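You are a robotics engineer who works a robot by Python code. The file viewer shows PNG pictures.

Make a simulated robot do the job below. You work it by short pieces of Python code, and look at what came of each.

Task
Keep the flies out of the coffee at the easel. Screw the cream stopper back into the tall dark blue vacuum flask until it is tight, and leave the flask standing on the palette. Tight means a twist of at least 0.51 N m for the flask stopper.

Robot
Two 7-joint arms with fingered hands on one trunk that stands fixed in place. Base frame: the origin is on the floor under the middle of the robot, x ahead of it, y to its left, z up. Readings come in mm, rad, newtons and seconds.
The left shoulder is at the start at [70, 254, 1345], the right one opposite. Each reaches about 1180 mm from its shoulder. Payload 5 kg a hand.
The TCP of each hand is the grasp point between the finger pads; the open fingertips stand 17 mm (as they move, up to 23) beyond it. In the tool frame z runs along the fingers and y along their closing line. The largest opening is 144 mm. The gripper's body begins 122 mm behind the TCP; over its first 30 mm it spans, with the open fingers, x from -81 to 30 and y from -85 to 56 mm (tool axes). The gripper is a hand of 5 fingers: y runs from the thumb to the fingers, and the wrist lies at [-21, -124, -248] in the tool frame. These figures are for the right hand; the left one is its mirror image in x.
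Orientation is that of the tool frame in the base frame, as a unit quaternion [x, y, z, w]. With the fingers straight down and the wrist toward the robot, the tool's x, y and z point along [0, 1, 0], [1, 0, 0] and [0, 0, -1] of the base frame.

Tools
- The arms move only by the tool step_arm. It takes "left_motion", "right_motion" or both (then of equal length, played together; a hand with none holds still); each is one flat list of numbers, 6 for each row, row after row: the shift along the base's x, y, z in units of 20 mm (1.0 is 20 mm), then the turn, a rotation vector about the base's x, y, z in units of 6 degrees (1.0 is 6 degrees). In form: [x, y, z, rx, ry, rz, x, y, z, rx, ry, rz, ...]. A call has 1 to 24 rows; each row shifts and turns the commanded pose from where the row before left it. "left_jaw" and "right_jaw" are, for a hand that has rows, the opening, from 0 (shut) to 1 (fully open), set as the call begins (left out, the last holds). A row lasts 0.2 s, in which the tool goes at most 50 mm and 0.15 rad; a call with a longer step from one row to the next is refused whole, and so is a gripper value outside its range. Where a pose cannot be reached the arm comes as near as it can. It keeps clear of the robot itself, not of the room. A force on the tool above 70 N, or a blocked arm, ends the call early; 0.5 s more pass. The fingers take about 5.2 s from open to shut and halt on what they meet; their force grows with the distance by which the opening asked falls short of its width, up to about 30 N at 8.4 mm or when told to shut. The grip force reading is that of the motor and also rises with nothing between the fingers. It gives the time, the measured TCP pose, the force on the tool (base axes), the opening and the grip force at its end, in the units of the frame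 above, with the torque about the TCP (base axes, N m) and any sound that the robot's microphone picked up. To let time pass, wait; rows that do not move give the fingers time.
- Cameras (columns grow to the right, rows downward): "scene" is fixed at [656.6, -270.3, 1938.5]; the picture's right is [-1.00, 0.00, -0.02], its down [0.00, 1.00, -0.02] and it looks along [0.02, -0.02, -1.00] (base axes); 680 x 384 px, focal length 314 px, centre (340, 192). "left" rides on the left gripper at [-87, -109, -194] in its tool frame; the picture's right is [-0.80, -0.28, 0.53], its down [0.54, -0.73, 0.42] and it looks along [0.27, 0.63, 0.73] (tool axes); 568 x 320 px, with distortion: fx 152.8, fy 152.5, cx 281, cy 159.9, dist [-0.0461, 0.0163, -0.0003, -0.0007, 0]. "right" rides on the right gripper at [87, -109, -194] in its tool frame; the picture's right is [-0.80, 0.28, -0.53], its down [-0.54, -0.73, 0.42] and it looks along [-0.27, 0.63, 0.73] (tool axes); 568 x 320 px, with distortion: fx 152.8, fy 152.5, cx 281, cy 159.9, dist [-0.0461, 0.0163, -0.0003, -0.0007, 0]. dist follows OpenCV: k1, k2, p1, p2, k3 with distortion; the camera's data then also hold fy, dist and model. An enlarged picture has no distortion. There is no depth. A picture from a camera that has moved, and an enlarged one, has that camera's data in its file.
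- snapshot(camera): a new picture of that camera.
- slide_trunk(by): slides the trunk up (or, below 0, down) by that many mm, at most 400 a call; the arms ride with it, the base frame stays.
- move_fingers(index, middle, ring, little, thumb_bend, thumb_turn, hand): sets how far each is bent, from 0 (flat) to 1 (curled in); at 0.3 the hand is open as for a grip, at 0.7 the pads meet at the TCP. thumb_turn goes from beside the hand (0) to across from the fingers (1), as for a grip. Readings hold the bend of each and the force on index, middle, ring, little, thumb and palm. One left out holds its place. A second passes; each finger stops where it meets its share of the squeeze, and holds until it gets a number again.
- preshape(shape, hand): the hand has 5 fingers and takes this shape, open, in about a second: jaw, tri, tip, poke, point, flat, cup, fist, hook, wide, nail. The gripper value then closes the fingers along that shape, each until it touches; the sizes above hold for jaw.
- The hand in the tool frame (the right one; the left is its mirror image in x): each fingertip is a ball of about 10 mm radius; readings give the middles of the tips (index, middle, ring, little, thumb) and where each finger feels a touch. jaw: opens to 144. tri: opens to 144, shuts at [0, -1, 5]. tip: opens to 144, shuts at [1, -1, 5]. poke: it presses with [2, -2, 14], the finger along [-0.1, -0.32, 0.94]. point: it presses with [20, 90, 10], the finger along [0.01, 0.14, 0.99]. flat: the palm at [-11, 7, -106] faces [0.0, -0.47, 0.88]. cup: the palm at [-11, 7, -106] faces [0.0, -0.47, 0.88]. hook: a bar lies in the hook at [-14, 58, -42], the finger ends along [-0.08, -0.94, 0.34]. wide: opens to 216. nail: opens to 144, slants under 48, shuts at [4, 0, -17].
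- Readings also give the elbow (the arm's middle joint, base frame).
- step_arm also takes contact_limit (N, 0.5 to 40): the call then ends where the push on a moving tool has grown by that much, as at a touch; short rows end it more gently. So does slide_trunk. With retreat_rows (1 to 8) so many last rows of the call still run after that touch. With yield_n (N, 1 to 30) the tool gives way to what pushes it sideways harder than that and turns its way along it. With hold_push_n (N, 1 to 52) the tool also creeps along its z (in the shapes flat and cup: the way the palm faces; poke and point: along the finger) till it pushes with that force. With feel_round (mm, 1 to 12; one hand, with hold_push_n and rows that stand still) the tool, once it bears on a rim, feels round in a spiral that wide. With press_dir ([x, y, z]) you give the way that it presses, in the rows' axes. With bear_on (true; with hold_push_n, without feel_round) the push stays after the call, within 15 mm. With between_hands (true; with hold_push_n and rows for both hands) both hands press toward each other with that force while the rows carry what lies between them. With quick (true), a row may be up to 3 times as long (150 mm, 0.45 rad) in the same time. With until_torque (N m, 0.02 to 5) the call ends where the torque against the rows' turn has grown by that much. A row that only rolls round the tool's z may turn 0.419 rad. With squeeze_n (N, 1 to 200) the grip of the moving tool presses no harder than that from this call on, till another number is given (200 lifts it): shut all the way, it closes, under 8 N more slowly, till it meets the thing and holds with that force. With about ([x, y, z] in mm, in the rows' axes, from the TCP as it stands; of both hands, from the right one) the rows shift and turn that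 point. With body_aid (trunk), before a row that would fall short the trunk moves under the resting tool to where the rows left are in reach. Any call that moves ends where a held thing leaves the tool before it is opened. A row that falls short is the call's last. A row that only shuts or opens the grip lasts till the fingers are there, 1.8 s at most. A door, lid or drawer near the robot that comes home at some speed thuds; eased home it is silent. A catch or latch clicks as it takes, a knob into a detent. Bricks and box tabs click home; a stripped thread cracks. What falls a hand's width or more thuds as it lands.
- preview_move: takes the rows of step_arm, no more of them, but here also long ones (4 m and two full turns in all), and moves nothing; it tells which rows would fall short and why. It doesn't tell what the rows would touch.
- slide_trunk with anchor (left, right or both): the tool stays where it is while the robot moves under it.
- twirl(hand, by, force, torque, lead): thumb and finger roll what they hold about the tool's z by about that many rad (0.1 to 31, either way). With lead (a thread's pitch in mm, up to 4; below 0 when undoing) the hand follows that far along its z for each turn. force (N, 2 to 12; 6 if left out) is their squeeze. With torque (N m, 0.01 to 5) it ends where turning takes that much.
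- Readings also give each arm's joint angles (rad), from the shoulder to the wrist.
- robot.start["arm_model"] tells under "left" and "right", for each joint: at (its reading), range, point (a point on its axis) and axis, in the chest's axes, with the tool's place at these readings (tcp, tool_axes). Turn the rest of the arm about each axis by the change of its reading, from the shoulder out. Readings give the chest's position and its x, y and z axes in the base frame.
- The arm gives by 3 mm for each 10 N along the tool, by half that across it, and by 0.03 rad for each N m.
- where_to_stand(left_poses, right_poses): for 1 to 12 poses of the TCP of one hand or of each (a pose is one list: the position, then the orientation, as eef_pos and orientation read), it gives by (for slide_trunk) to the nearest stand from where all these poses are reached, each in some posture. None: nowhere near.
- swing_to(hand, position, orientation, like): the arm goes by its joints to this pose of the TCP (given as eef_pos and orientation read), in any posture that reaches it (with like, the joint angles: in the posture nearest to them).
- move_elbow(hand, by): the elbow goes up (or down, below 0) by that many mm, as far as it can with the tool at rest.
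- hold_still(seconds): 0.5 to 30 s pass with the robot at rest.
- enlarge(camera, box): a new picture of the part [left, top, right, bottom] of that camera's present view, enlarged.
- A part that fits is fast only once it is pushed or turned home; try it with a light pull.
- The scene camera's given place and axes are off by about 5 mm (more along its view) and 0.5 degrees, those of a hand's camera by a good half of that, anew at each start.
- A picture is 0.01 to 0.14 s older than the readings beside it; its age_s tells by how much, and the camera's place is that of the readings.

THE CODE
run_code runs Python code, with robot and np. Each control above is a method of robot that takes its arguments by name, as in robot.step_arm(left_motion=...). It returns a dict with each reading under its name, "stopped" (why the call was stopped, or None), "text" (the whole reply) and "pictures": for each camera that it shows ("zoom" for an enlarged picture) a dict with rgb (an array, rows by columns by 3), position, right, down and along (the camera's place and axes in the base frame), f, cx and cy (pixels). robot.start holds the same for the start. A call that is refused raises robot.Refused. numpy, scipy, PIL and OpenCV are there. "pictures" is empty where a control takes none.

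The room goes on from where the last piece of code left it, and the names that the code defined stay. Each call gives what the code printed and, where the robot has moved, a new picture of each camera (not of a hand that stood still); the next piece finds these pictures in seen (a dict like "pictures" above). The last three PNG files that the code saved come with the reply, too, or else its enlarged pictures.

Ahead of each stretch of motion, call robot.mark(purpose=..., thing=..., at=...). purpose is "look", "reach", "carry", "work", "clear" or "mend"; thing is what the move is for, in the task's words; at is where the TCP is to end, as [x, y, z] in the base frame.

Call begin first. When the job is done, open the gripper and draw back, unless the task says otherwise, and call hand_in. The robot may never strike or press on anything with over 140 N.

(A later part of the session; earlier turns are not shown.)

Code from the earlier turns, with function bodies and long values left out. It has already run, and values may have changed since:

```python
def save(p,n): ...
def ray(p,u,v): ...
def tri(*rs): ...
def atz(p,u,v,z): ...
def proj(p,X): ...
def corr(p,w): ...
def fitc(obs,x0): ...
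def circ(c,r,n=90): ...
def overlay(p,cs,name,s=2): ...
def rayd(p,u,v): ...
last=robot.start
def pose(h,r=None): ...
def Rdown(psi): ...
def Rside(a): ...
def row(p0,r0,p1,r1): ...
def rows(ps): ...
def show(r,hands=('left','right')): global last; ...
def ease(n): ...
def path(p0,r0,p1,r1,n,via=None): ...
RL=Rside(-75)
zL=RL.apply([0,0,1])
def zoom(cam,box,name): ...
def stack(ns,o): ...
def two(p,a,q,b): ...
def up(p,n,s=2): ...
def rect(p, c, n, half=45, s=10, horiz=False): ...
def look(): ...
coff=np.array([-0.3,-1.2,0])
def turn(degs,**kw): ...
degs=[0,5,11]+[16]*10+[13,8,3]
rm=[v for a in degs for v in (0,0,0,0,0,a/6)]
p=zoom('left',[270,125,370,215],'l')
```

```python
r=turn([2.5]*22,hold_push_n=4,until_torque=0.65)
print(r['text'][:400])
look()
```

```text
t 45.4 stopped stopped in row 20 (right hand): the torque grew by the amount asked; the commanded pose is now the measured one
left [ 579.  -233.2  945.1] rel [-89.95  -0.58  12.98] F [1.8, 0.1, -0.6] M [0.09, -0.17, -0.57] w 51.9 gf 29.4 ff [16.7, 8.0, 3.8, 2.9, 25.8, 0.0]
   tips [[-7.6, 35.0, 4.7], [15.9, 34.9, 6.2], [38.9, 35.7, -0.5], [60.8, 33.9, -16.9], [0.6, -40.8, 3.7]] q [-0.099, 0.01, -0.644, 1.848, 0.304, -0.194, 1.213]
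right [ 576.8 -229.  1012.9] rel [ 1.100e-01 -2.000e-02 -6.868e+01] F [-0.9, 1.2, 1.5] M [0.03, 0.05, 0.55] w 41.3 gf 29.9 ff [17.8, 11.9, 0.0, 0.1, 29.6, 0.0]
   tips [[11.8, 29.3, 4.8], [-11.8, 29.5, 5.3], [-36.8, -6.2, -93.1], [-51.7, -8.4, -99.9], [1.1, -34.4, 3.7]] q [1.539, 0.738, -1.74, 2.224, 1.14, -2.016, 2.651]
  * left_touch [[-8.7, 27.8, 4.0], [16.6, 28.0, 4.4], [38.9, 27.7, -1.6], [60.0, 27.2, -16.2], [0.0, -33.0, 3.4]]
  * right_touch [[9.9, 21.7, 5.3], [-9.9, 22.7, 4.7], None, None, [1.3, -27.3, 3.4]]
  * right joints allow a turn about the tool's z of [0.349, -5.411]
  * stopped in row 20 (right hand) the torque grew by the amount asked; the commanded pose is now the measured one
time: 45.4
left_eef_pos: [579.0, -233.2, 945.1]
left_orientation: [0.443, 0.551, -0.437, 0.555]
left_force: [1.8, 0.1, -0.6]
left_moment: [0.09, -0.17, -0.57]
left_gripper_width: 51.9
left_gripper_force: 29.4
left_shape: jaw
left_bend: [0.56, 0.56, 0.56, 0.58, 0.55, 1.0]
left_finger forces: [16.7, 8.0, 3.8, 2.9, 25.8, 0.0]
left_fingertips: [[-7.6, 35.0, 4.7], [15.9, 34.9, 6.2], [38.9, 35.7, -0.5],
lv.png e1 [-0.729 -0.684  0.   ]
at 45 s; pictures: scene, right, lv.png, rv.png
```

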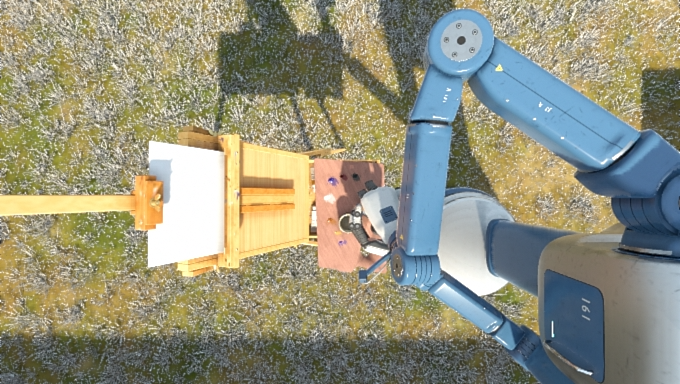

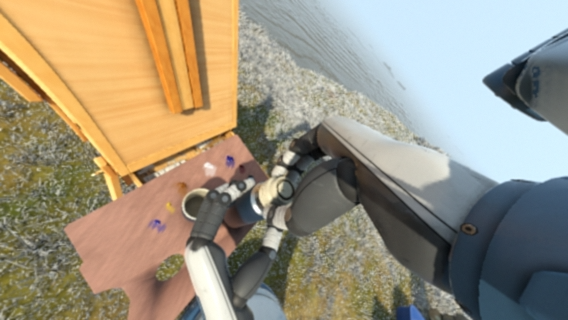

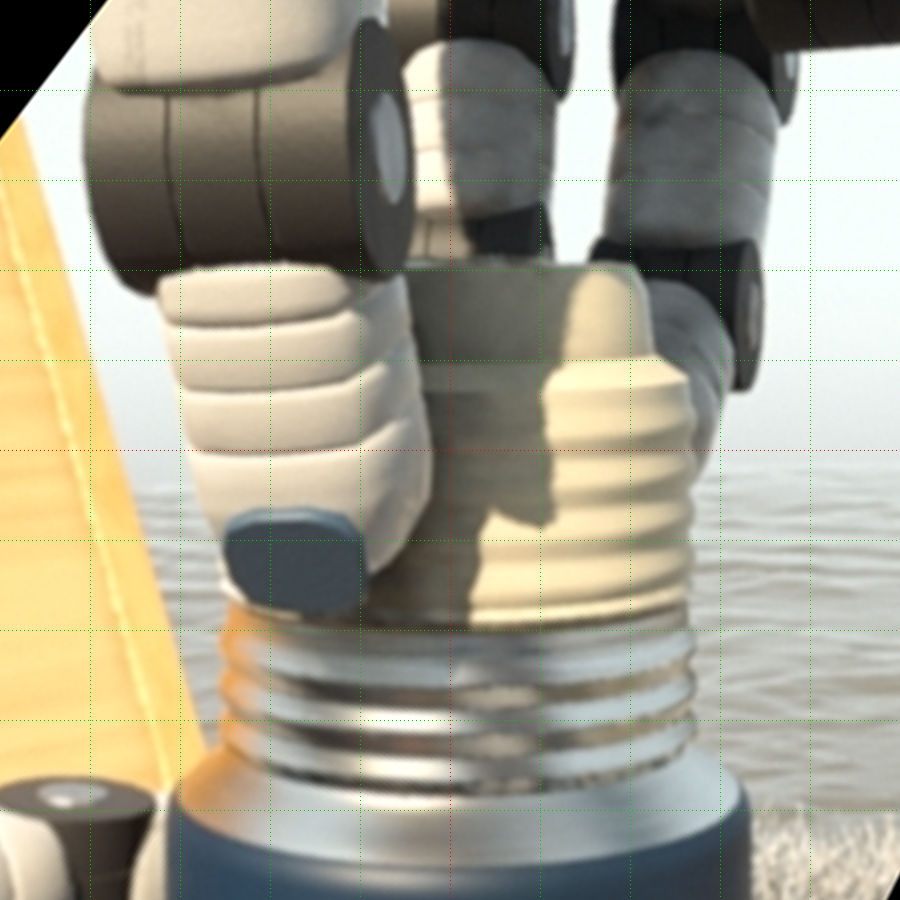

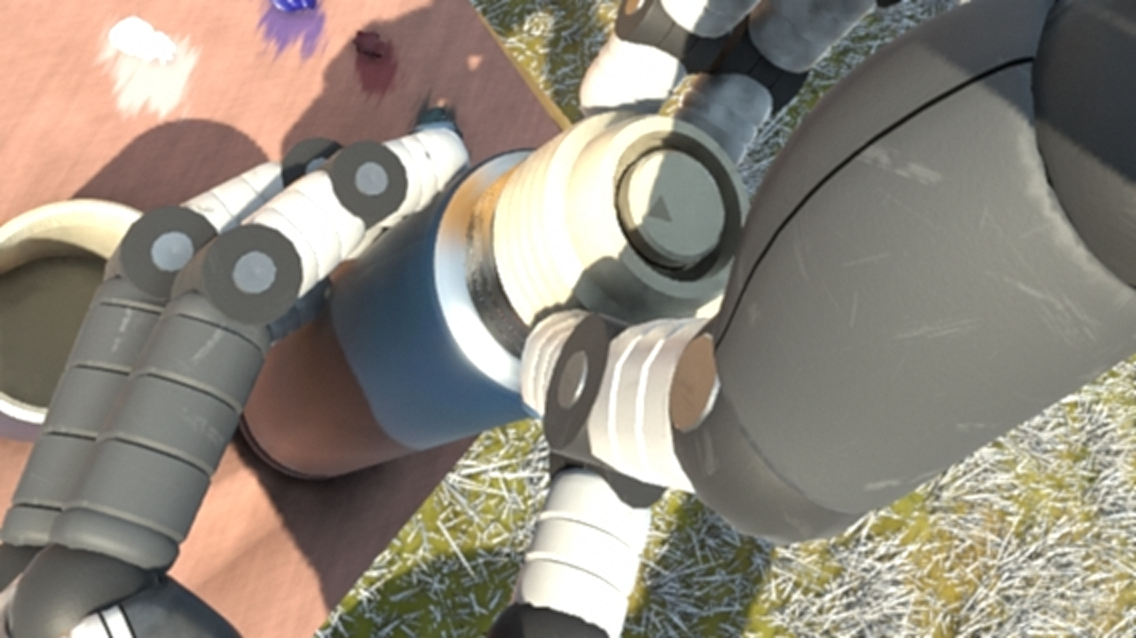

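```python
pr,Rr=pose('right');pl,_=pose('left')
er=pr+[-25,-130,130]
robot.mark(purpose='clear',thing='cream stopper and vacuum flask',at=[float(v) for v in er])
show(robot.step_arm(right_motion=[0]*6,right_jaw=0.55))
n=16;s=ease(n)
u=np.clip((s-0.25)/0.75,0,1);u=u*u*(3-2*u)
ps=[(pr+np.array([-25*b,-130*b,130*(1-(1-a)**2)]),Rdown(-68.7+60*a)) for a,b in zip(s,u)]
rm=rows(ps)
lm=[0.]*36+rows(path(pl,RL,pl-140*zL+[0,0,25],RL,10))
print(robot.preview_move(left_motion=lm,right_motion=rm)['text'])
show(robot.step_arm(left_motion=lm,right_motion=rm,left_jaw=0.9,right_jaw=0.9))
p=zoom('left',[240,150,380,270],'l');rect(p,[576,-229,990],'lv.png',half=60,s=7)
up(zoom('scene',[325,160,405,240],'s9'),'s9.png',1)
```

```text
t 47.2 stopped None
left [ 579.1 -233.1  945.1] rel [-89.95  -0.58  13.67] F [1.4, 0.1, 0.9] M [0.14, -0.16, -0.05] w 51.9 gf 29.9 ff [16.1, 7.5, 3.3, 2.3, 27.9, 0.0]
   tips [[-7.6, 35.0, 4.7], [16.1, 35.6, 5.3], [38.9, 35.7, -0.5], [60.8, 33.9, -16.9], [0.6, -40.8, 3.7]] q [-0.115, -0.007, -0.632, 1.85, 0.288, -0.195, 1.206]
right [ 577.2 -229.3 1012.6] rel [  0.25   0.07 -69.72] F [-0.4, -0.7, -0.5] M [-0.01, -0.01, 0.01] w 79.3 gf 0.0 ff [0.0, 0.1, 0.0, 0.1, 0.1, 0.0]
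   tips [[13.1, 49.1, 6.0], [-11.5, 50.2, 5.0], [-34.8, -10.5, -79.2], [-52.0, -10.7, -89.1], [-0.1, -51.4, 3.8]] q [1.538, 0.735, -1.737, 2.218, 1.147, -2.021, 2.665]
  * left_mean force [1.2, -0.4, 0.39]
  * left_touch [[-8.2, 28.0, 3.5], [15.6, 27.2, 3.6], [39.0, 28.1, -1.2], [60.3, 26.8, -15.8], [-0.3, -33.7, 1.3]]
  * right_mean force [-0.48, 0.21, 0.54]
  * right joints allow a turn about the tool's z of [0.349, -5.411]
every row is in reach
left fingertips at the last pose, as now bent (base frame): [[577.0, -94.0, 978.0], [577.0, -95.0, 954.0], [577.0, -90.0, 931.0], [571.0, -74.0, 909.0], [503.0, -112.0, 970.0]]
right fingertips at the last pose, as now bent (base frame): [[602.0, -355.0, 1137.0], [599.0, -379.0, 1138.0], [535.0, -392.0, 1222.0], [532.0, -409.0, 1232.0], [501.0, -350.0, 1139.0]]
t 50.7 stopped None
left [541.1 -98.1 969.4] rel [-90.19  -0.15  13.85] F [0.1, -0.2, -0.1] M [0.0, 0.0, -0.03] w 129.4 gf 0.1 ff [0.0, 0.1, 0.0, 0.0, 0.0, 0.1]
   tips [[-9.0, 74.0, 6.0], [16.3, 73.7, 6.2], [38.9, 74.2, 0.5], [61.3, 74.3, -23.7], [-0.3, -76.1, 3.6]] q [-0.206, 0.267, -0.546, 2.101, 0.426, -0.216, 1.267]
right [ 552.2 -360.4 1141.9] rel [ 0.24  0.1  -9.98] F [-0.3, -0.7, -0.5] M [0.02, 0.04, -0.04] w 130.1 gf 0.0 ff [0.0, 0.0, 0.0, 0.0, 0.2, 0.0]
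   tips [[13.0, 74.9, 6.2], [-12.2, 74.9, 5.7], [-35.5, -9.6, -76.9], [-51.8, -11.2, -87.9], [-0.5, -76.9, 3.6]] q [2.053, 1.41, -1.937, 2.454, 1.091, -1.36, 1.269]
  * left joints allow a turn about the tool's z of [5.411, -1.396]
  * right joints allow a turn about the tool's z of [1.745, -4.189]
lv.png e1 [-0.841 -0.542  0.   ]
at 51 s; pictures: scene, right, left, lv.png, s9.png
```

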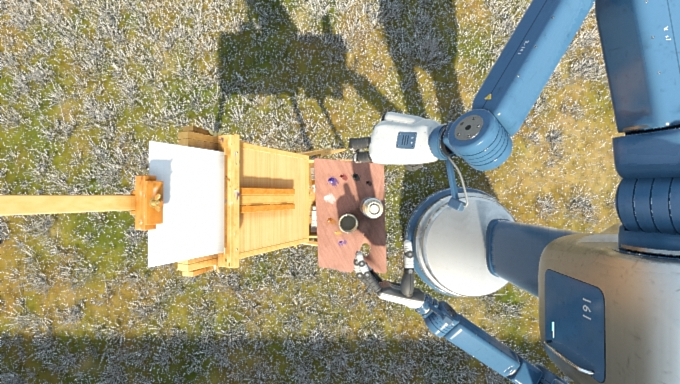

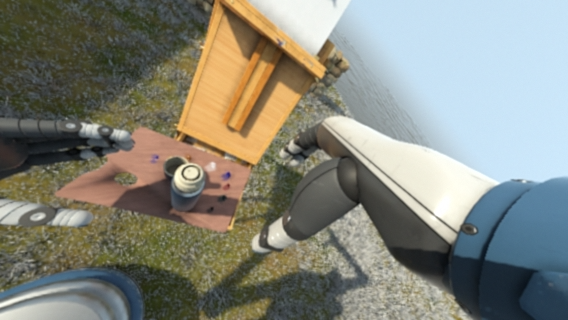

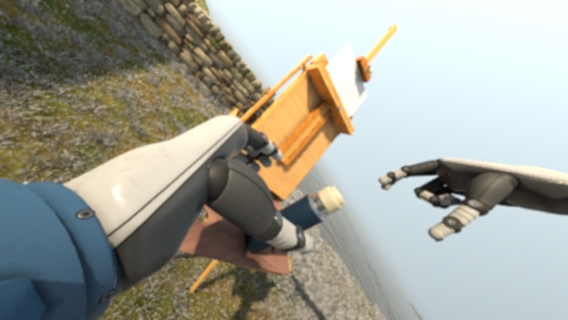

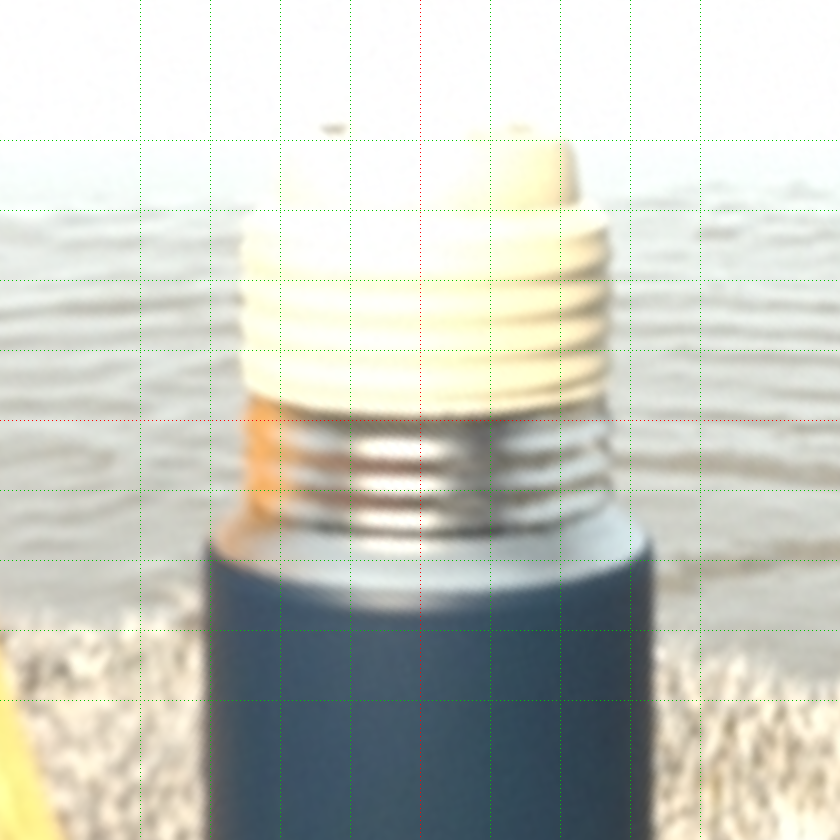

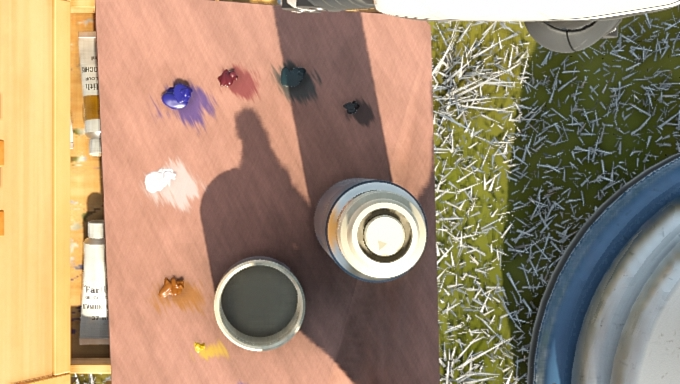

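Request:
hand_in()

```text
Handed in.
```

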